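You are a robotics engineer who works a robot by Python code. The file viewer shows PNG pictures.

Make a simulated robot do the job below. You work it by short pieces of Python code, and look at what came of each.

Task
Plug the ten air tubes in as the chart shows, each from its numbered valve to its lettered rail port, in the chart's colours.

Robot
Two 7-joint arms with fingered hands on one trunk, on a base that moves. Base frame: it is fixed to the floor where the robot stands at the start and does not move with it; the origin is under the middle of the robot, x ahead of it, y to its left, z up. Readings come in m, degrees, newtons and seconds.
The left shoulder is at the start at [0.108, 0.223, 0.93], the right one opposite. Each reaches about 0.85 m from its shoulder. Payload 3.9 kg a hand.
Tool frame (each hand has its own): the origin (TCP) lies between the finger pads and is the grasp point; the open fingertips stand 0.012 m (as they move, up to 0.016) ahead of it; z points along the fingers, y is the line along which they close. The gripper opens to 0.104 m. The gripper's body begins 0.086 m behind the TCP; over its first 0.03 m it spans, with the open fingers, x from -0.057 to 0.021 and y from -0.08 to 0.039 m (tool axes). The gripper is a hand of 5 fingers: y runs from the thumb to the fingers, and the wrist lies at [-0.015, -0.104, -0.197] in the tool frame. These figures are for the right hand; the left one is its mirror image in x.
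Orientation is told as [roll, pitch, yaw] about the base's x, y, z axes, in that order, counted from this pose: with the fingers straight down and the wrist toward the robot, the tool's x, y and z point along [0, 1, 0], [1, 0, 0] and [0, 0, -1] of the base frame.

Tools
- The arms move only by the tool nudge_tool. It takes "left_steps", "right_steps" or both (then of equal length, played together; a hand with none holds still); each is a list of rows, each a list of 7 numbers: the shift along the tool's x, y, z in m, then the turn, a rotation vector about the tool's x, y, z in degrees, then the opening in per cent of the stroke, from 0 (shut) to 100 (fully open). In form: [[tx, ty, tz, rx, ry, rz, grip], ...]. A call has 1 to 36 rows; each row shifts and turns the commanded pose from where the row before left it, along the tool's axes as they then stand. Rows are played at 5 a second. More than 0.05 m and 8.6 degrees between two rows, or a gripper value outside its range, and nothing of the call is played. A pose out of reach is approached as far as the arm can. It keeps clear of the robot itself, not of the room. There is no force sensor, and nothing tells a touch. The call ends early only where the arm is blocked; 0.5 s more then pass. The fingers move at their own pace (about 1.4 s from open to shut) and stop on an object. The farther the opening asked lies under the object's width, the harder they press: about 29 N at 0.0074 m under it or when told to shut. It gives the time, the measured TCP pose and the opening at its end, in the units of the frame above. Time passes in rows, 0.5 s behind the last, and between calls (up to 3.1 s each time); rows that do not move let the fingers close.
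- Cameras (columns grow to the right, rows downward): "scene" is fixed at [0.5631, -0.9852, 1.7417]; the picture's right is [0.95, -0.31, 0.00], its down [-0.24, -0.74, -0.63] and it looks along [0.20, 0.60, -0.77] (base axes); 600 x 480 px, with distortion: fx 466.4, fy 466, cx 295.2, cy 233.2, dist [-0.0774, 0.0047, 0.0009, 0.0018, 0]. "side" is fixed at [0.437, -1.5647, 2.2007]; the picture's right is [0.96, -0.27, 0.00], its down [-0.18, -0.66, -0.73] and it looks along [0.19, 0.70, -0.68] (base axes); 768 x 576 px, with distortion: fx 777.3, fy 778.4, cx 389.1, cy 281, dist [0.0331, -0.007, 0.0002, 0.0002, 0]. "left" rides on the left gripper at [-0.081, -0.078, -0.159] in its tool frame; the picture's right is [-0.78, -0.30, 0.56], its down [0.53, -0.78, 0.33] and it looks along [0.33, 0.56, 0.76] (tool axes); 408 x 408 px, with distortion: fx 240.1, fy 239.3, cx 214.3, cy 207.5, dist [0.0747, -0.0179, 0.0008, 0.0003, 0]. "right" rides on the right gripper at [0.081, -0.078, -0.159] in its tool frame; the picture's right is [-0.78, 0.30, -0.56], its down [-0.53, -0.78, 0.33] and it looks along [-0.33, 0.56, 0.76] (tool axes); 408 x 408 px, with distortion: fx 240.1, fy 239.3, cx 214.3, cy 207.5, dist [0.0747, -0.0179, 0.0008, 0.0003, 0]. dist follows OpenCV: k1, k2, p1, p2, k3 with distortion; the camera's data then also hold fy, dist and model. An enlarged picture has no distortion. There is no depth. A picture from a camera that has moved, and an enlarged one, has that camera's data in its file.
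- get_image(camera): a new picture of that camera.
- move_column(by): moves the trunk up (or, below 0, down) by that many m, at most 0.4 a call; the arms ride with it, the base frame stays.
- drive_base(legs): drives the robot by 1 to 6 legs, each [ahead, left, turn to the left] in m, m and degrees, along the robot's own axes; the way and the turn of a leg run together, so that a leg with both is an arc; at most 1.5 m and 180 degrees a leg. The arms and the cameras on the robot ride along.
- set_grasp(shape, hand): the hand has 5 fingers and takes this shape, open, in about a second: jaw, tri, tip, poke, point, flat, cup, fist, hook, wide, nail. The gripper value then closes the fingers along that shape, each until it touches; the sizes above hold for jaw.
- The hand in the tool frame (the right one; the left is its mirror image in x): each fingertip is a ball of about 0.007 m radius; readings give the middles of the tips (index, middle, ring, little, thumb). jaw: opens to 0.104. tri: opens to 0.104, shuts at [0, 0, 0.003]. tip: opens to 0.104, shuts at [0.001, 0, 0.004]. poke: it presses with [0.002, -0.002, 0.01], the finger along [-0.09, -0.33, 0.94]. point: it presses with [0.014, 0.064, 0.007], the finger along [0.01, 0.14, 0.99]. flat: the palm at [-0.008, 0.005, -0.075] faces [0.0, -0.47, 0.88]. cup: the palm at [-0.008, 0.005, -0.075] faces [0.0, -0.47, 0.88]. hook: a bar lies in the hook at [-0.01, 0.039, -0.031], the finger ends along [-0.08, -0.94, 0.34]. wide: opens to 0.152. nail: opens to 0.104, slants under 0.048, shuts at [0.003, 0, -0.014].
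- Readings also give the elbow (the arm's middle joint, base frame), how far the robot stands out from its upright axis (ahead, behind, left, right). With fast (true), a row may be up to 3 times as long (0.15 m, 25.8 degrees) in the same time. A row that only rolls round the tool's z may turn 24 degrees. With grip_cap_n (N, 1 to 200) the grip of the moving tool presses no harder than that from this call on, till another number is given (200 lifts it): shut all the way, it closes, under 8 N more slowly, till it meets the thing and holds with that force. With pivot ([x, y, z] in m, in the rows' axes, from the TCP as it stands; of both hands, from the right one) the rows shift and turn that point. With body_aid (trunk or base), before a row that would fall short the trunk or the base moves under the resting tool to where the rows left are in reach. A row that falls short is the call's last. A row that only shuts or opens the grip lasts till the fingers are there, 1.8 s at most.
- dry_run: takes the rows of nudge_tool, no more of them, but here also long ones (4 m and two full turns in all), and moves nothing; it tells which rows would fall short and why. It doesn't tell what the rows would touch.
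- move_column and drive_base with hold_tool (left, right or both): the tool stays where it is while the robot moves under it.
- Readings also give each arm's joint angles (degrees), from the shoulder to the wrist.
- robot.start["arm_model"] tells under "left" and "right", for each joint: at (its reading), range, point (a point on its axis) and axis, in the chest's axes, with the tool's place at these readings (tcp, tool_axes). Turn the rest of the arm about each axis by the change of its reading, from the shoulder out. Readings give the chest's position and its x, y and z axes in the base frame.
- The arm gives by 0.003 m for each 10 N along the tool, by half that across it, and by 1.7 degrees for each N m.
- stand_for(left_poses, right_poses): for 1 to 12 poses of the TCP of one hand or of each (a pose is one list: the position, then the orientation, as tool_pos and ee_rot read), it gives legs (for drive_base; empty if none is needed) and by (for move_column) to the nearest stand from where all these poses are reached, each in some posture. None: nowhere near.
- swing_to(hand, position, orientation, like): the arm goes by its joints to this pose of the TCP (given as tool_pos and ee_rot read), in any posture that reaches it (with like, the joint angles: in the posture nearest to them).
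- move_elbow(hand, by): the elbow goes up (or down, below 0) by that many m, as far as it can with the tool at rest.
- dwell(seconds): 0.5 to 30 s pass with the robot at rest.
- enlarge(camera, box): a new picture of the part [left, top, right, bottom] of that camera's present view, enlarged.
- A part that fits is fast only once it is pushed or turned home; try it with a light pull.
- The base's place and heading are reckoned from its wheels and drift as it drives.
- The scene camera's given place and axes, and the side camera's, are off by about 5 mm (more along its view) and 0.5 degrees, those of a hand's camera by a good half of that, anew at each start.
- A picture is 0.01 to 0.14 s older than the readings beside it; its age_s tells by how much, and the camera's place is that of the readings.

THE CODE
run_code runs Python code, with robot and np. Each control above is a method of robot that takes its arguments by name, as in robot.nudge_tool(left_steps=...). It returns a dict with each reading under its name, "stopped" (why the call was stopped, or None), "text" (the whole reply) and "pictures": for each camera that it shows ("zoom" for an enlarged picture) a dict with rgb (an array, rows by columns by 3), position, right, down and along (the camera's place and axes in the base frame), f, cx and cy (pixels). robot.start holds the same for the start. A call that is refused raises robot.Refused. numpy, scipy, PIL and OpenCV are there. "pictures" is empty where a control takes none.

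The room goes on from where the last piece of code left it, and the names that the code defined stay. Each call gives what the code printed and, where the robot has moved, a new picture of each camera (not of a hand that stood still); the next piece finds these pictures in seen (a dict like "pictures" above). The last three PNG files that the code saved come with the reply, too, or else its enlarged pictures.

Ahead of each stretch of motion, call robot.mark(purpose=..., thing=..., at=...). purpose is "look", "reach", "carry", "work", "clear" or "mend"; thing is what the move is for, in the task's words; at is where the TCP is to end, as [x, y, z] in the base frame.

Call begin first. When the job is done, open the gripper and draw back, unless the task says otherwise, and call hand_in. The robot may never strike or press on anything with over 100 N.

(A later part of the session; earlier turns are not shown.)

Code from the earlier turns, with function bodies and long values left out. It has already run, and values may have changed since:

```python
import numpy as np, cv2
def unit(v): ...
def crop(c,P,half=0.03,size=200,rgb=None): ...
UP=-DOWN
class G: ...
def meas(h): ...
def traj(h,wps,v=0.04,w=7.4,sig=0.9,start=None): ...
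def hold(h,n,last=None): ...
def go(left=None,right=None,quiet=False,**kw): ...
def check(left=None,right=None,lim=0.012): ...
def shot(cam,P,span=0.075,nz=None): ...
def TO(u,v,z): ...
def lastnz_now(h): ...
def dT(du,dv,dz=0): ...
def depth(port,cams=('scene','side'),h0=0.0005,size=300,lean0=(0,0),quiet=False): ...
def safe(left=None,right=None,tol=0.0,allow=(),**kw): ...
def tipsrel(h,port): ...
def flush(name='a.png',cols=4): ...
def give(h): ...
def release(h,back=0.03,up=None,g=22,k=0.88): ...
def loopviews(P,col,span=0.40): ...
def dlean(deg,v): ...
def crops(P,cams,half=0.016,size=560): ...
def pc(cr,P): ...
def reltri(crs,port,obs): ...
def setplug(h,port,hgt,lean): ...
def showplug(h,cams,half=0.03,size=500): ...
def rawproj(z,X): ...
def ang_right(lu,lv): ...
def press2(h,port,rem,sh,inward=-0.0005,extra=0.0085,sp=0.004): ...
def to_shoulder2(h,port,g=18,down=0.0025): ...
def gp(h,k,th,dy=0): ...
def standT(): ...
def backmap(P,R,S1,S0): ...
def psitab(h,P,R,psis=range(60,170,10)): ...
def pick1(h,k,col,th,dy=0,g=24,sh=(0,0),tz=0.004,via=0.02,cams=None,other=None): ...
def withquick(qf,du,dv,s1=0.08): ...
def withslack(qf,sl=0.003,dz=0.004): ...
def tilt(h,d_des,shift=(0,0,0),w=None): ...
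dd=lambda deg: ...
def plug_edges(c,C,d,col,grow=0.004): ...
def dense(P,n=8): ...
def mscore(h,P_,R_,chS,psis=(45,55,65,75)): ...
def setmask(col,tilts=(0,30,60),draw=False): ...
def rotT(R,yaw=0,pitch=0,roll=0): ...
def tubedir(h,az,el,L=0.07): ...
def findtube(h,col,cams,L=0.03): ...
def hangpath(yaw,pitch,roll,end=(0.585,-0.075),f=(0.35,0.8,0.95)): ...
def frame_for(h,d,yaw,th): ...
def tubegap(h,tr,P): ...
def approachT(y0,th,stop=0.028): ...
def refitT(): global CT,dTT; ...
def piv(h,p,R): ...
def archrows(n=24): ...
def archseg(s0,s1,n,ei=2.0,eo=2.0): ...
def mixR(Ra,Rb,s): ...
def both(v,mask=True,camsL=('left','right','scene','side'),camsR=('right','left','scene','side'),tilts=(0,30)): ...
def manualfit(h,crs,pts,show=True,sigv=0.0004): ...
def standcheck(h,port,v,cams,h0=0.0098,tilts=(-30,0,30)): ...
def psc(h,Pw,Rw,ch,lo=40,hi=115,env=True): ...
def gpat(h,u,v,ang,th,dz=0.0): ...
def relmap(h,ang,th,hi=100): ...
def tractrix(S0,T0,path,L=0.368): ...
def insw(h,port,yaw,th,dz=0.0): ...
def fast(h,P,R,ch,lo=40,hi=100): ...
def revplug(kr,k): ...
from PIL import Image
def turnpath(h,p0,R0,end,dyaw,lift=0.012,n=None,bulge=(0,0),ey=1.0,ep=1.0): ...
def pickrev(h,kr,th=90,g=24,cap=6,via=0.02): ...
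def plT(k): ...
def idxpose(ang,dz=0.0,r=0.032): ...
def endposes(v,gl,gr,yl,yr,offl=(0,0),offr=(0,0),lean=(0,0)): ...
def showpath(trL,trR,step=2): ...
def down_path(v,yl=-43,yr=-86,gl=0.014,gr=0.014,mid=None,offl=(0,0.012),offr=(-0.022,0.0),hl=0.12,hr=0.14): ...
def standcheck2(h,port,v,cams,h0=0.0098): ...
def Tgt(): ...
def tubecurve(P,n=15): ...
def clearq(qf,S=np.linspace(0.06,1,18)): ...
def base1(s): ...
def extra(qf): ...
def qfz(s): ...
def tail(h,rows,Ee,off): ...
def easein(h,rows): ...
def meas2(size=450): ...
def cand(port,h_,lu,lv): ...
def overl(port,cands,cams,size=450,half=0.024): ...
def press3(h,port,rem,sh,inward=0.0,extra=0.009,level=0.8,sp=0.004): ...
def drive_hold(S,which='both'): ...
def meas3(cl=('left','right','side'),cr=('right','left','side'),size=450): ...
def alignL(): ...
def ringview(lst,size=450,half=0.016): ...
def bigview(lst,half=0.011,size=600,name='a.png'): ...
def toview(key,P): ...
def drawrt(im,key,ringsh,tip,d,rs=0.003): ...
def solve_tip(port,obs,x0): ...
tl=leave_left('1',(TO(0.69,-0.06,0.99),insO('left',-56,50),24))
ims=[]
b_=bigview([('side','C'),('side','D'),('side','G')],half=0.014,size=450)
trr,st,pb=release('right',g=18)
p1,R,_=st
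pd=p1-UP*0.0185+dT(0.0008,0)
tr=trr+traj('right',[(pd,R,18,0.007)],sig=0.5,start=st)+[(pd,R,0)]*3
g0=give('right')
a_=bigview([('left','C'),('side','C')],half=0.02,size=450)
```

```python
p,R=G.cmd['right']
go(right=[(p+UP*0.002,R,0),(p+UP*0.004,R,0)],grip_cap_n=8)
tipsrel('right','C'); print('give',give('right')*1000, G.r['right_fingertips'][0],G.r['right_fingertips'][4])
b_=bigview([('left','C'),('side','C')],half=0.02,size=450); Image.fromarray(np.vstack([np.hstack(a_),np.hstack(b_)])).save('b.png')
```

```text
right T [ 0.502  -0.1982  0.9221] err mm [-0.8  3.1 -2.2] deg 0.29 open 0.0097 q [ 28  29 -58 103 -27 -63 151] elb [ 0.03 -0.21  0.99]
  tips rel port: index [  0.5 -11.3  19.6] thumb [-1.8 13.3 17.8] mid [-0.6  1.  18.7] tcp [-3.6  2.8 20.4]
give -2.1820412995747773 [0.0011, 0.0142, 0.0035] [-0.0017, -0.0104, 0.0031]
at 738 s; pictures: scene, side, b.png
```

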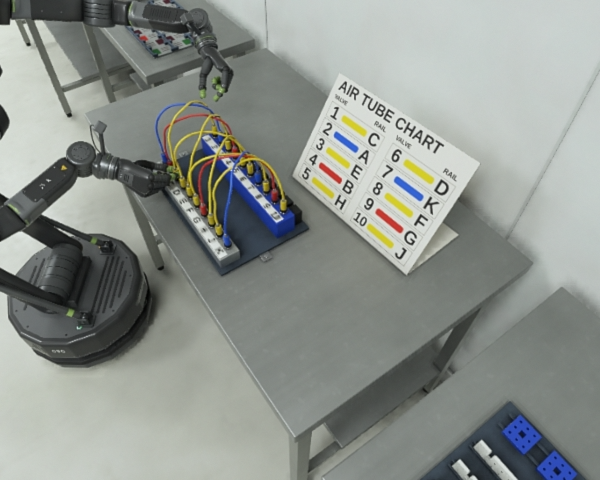

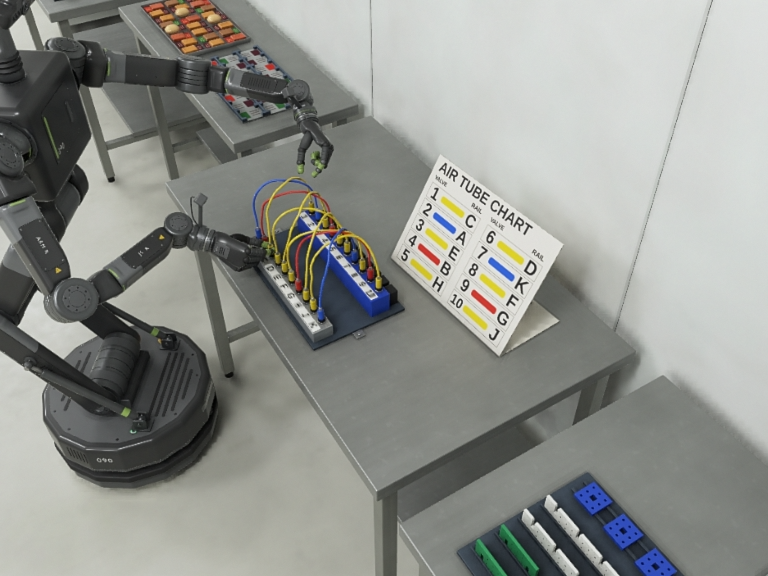

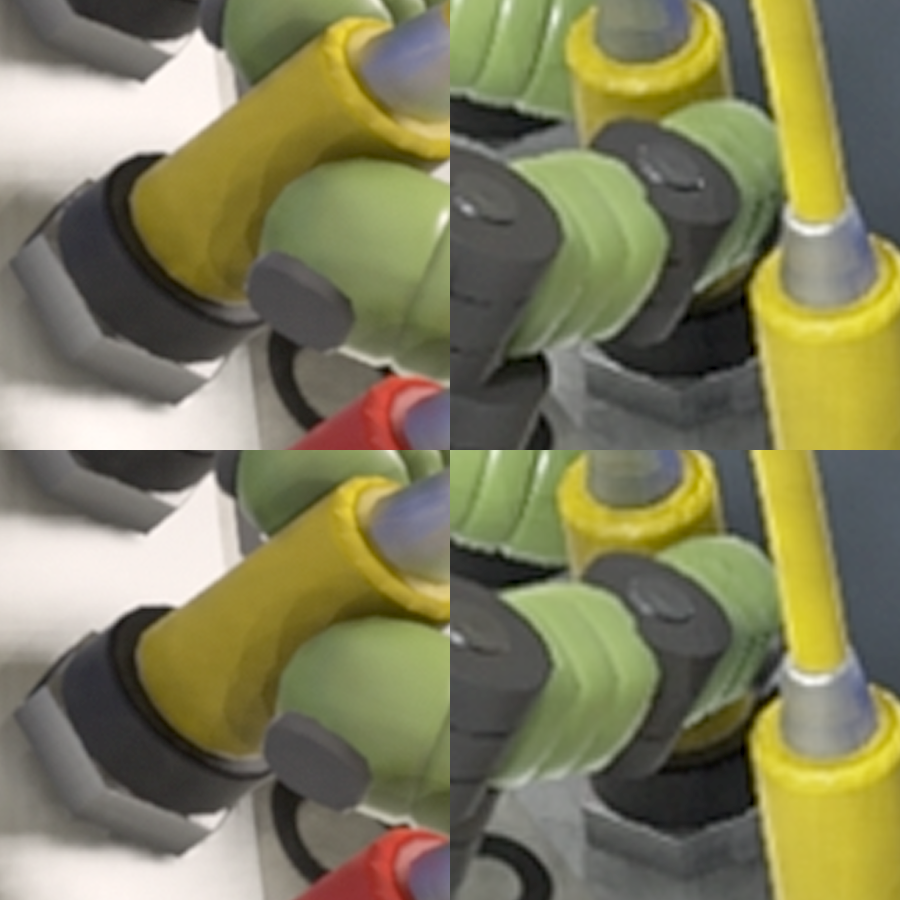

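```python
p,R=G.cmd['right']; p1=p-UP*0.005; l=-unit(R[:,2]*[1,1,0])
st=(p1,R,18)
trR=[(p-UP*0.003,R,0),(p1,R,0),(p1,R,18)]+traj('right',[(p1+l*0.012+UP*0.010,R,18,0.012),(p1+l*0.045+UP*0.03,R,20,0.025),(TO(0.37,-0.27,0.995),R,40,0.03)],start=st)
pl,Rl=G.cmd['left']
trL=hold('left',4)+traj('left',[(TO(0.66,0.07,1.05),Rl,40,0.025)])
robot.mark(purpose='clear',thing='yellow tube in port C',at=[float(x) for x in trR[-1][0]])
safe(trL,trR,allow=('ports','arches'))
G.ims=[]; G.tubemask=None
rowsv=[]
for group in (['1','2','3','4','5','6','7','8','9','10'],list('ABCDEFGHJK')):
    for c in ('side','right'):
        ims=[]
        for p_ in group:
            z=shot(c,G.po[p_]+UP*0.01,0.06,nz=lastnz_now(c))
            im=np.zeros((190,190,3),np.uint8) if z is None else crop(z,G.po[p_]+UP*0.008,0.021,190,(255*(z['rgb']/255.)**0.8).astype(np.uint8))
            cv2.putText(im,p_,(3,16),0,0.6,(255,0,255),2); ims.append(im)
        rowsv.append(np.hstack(ims))
Image.fromarray(np.vstack(rowsv)).save('a.png')
```

```text
check(13 rows): right rail rpip 8.7mm@1; right ports ttip -2.7mm@0; right ports idip 5.3mm@2
arms: clear | left end q [ 61  55 -58  76 123 -60  -1] elb [0.53 0.47 1.15] | right end q [ 18  56 -46 128 -16 -62 152] elb [-0.11 -0.27  1.06]
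left T [0.6568 0.088  1.0496] err mm [-0.6  2.2 -0.4] deg 0.08 open 0.0416 q [ 63  57 -62  77 127 -58  -3] elb [0.52 0.49 1.17]
right T [ 0.3761 -0.2588  0.9955] err mm [-0.1  2.7  0.5] deg 0.08 open 0.0392 q [ 19  57 -48 129 -17 -63 154] elb [-0.1  -0.28  1.07]
at 743 s; pictures: scene, right, left, side, a.png
```

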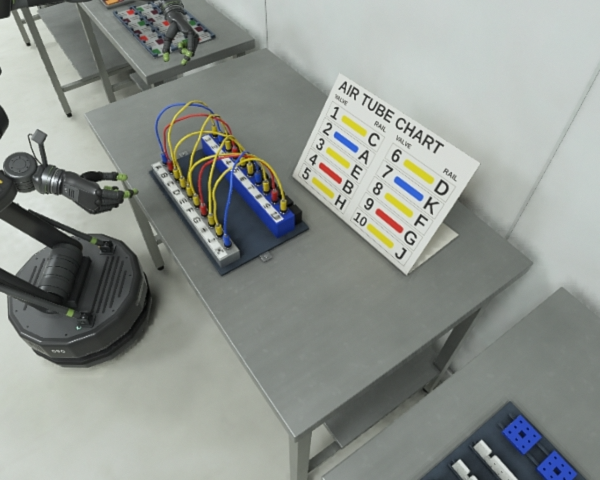

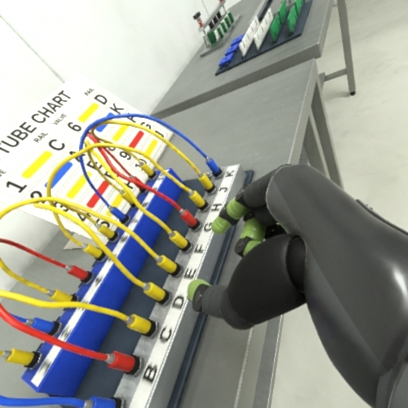

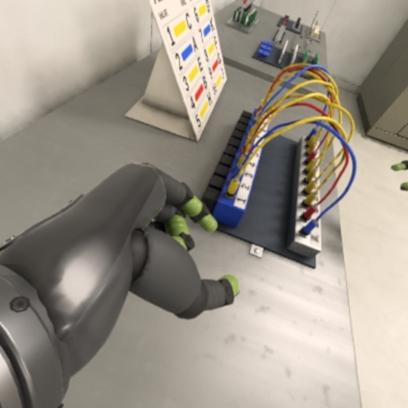

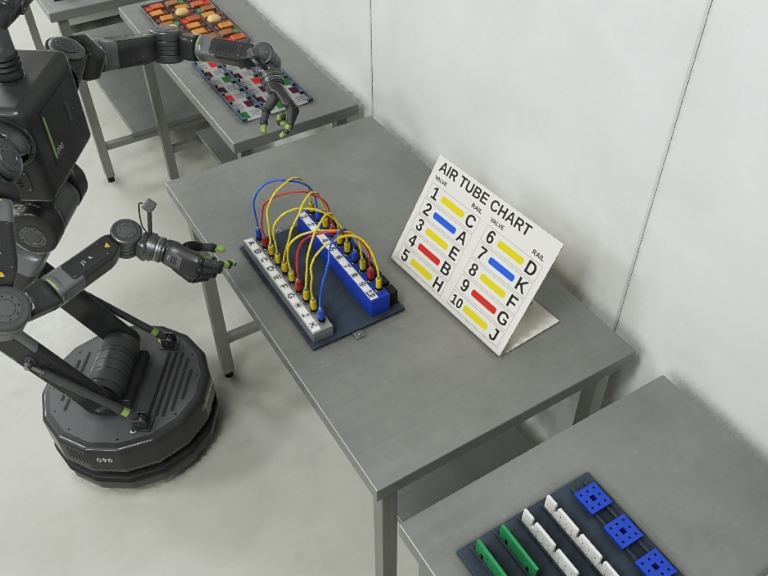

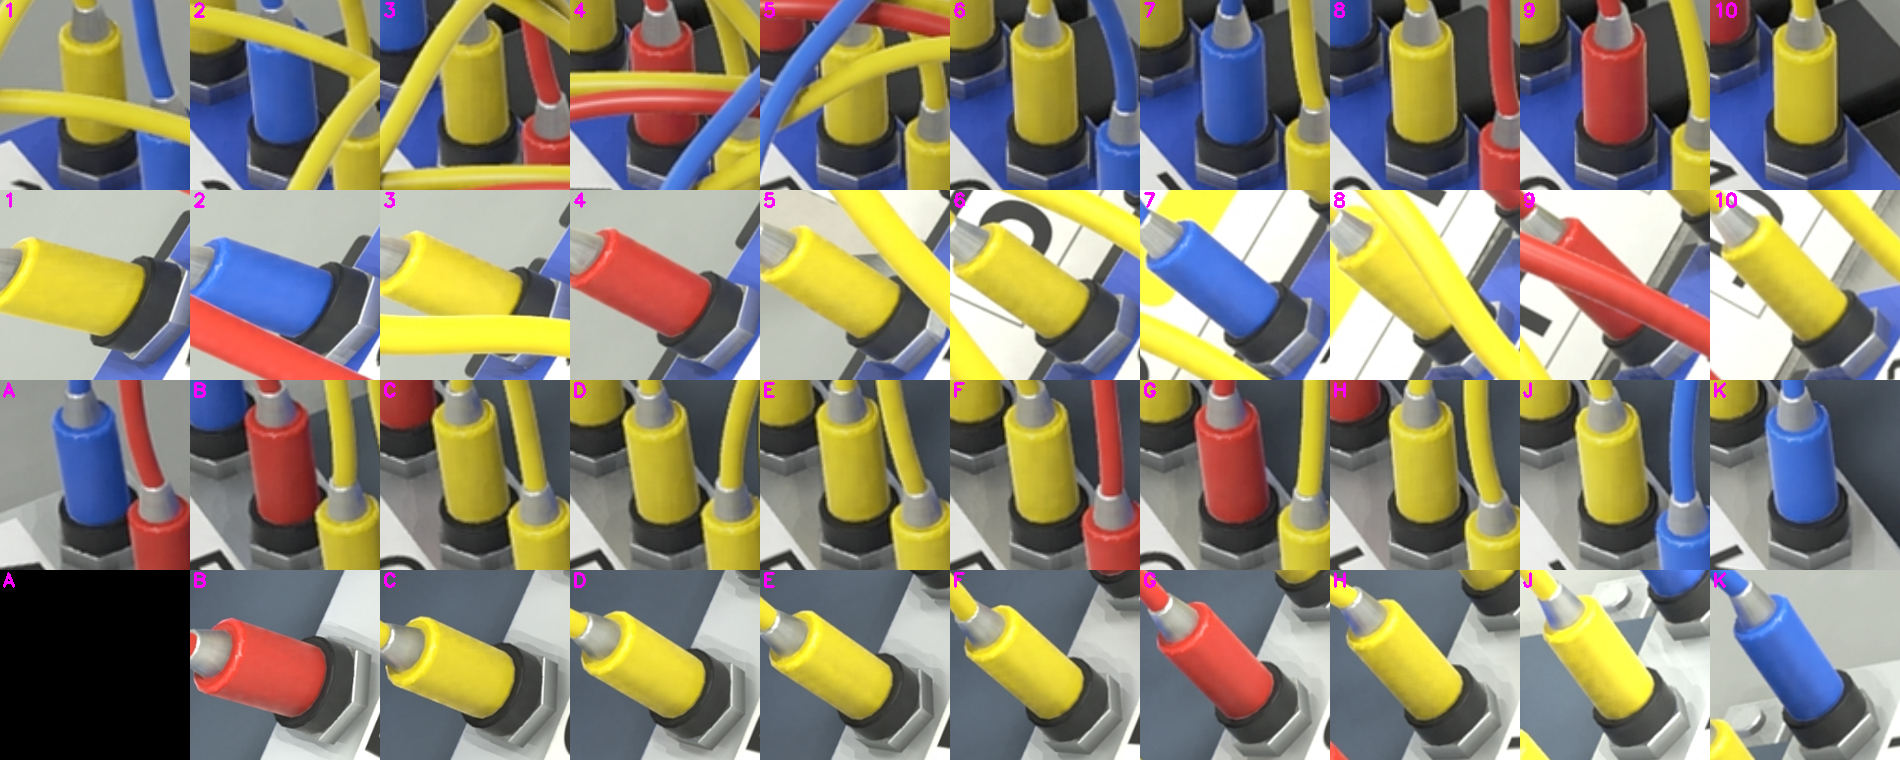

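```python
from PIL import Image
outs=[]
for cam in ["scene","side","right"]:
    r=robot.get_image(camera=cam)
    p=r["pictures"][cam]
    im=Image.fromarray(np.asarray(p["rgb"]).astype(np.uint8))
    im=im.resize((im.width*2,im.height*2),Image.LANCZOS)
    im.save(f"final_{cam}.png")
    print(cam, im.size)
print(r["text"][:1500])
```

```text
scene (1200, 960)
side (1536, 1152)
right (816, 816)
taken
at 743 s; pictures: final_scene.png, final_side.png, final_right.png
```

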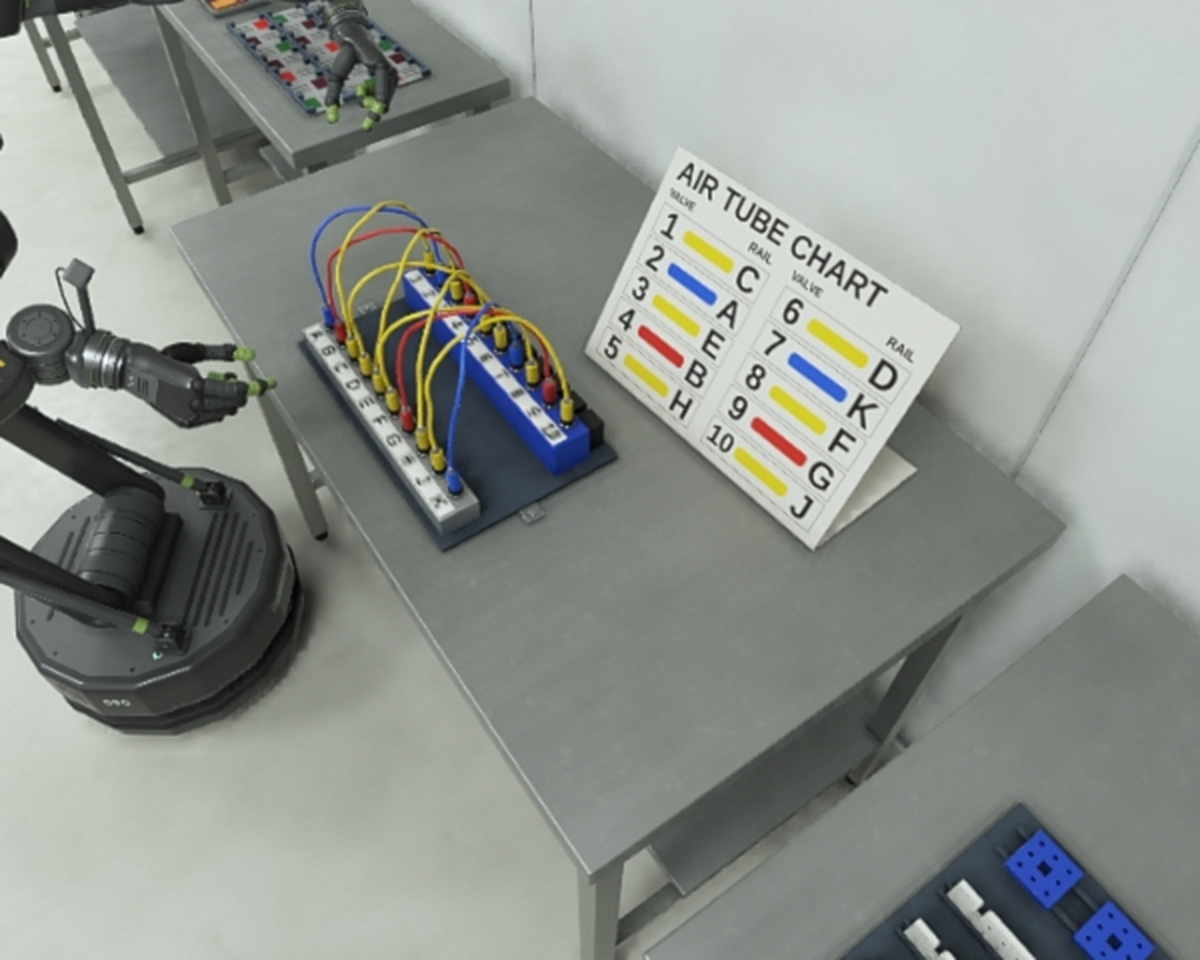

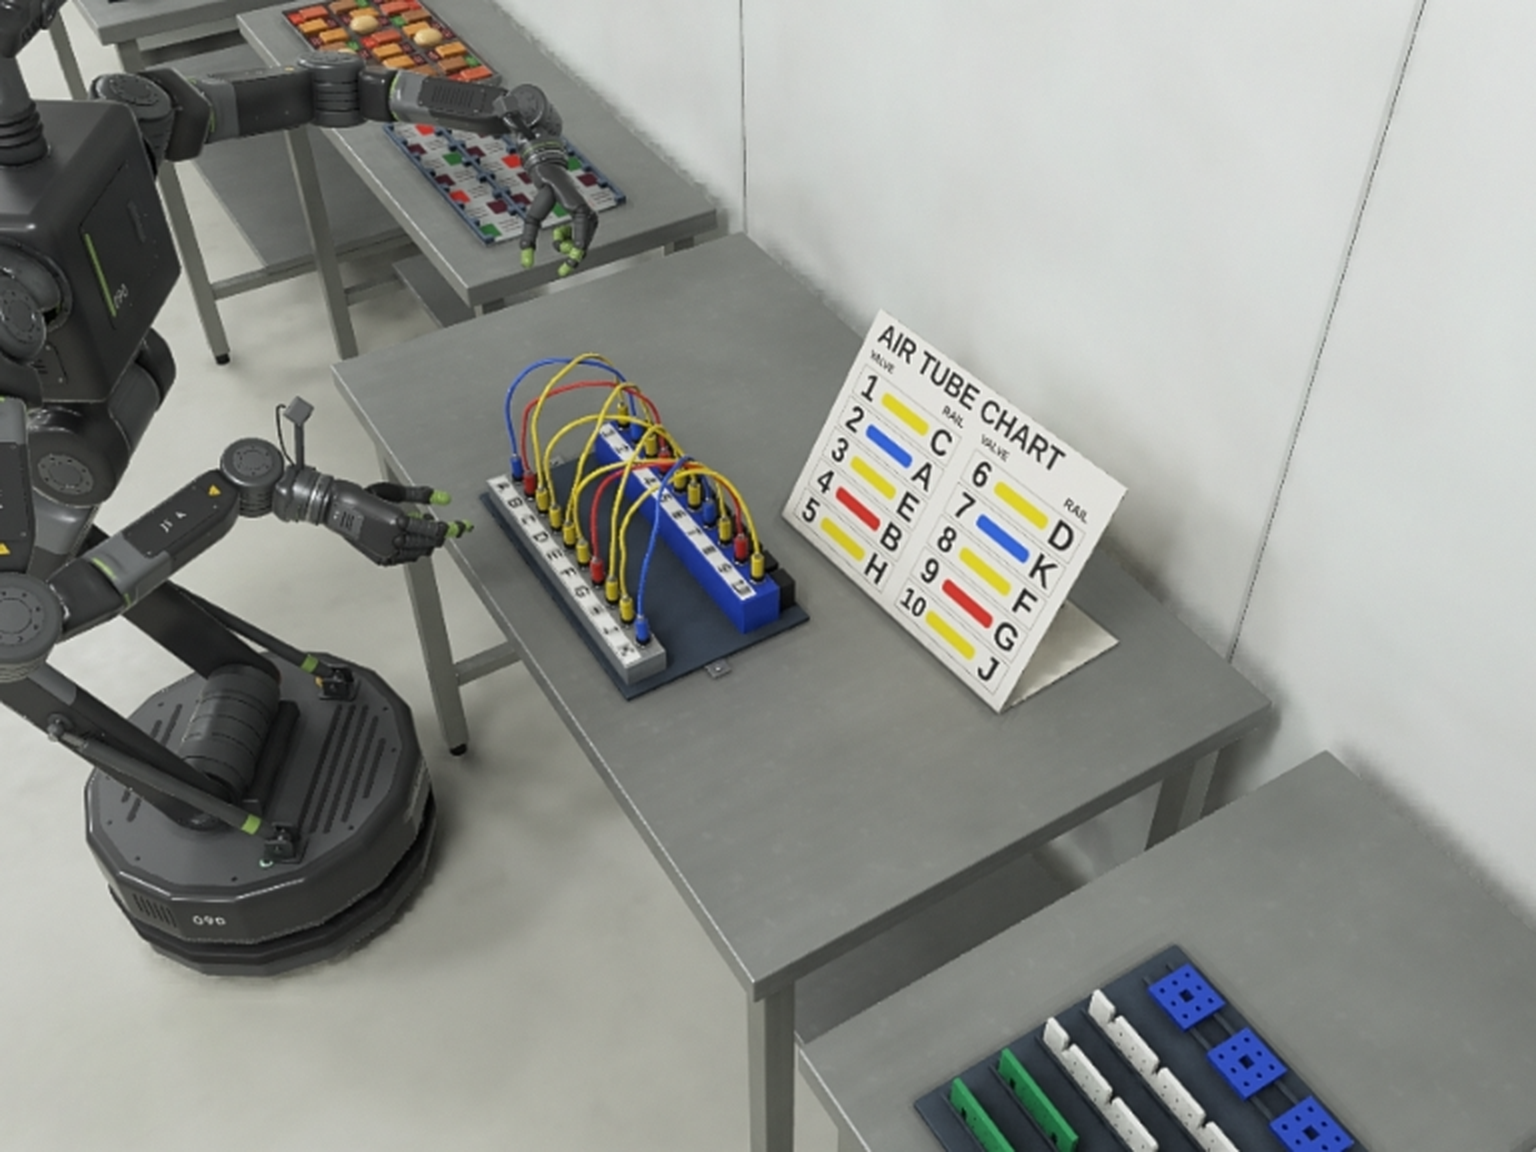

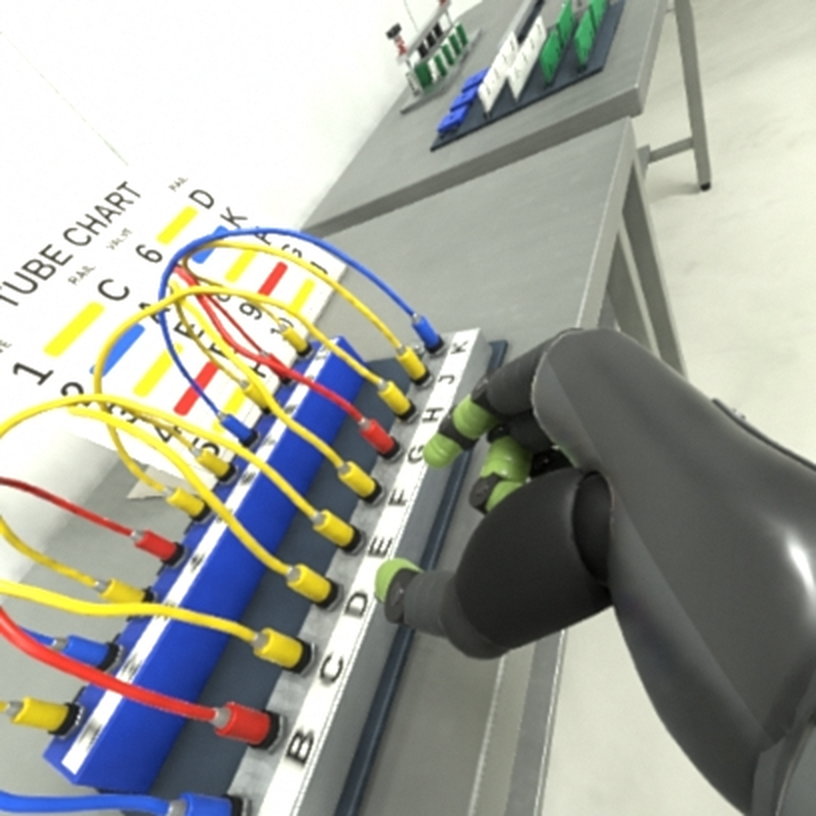

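Request:
hand_in()

```text
Handed in.
```

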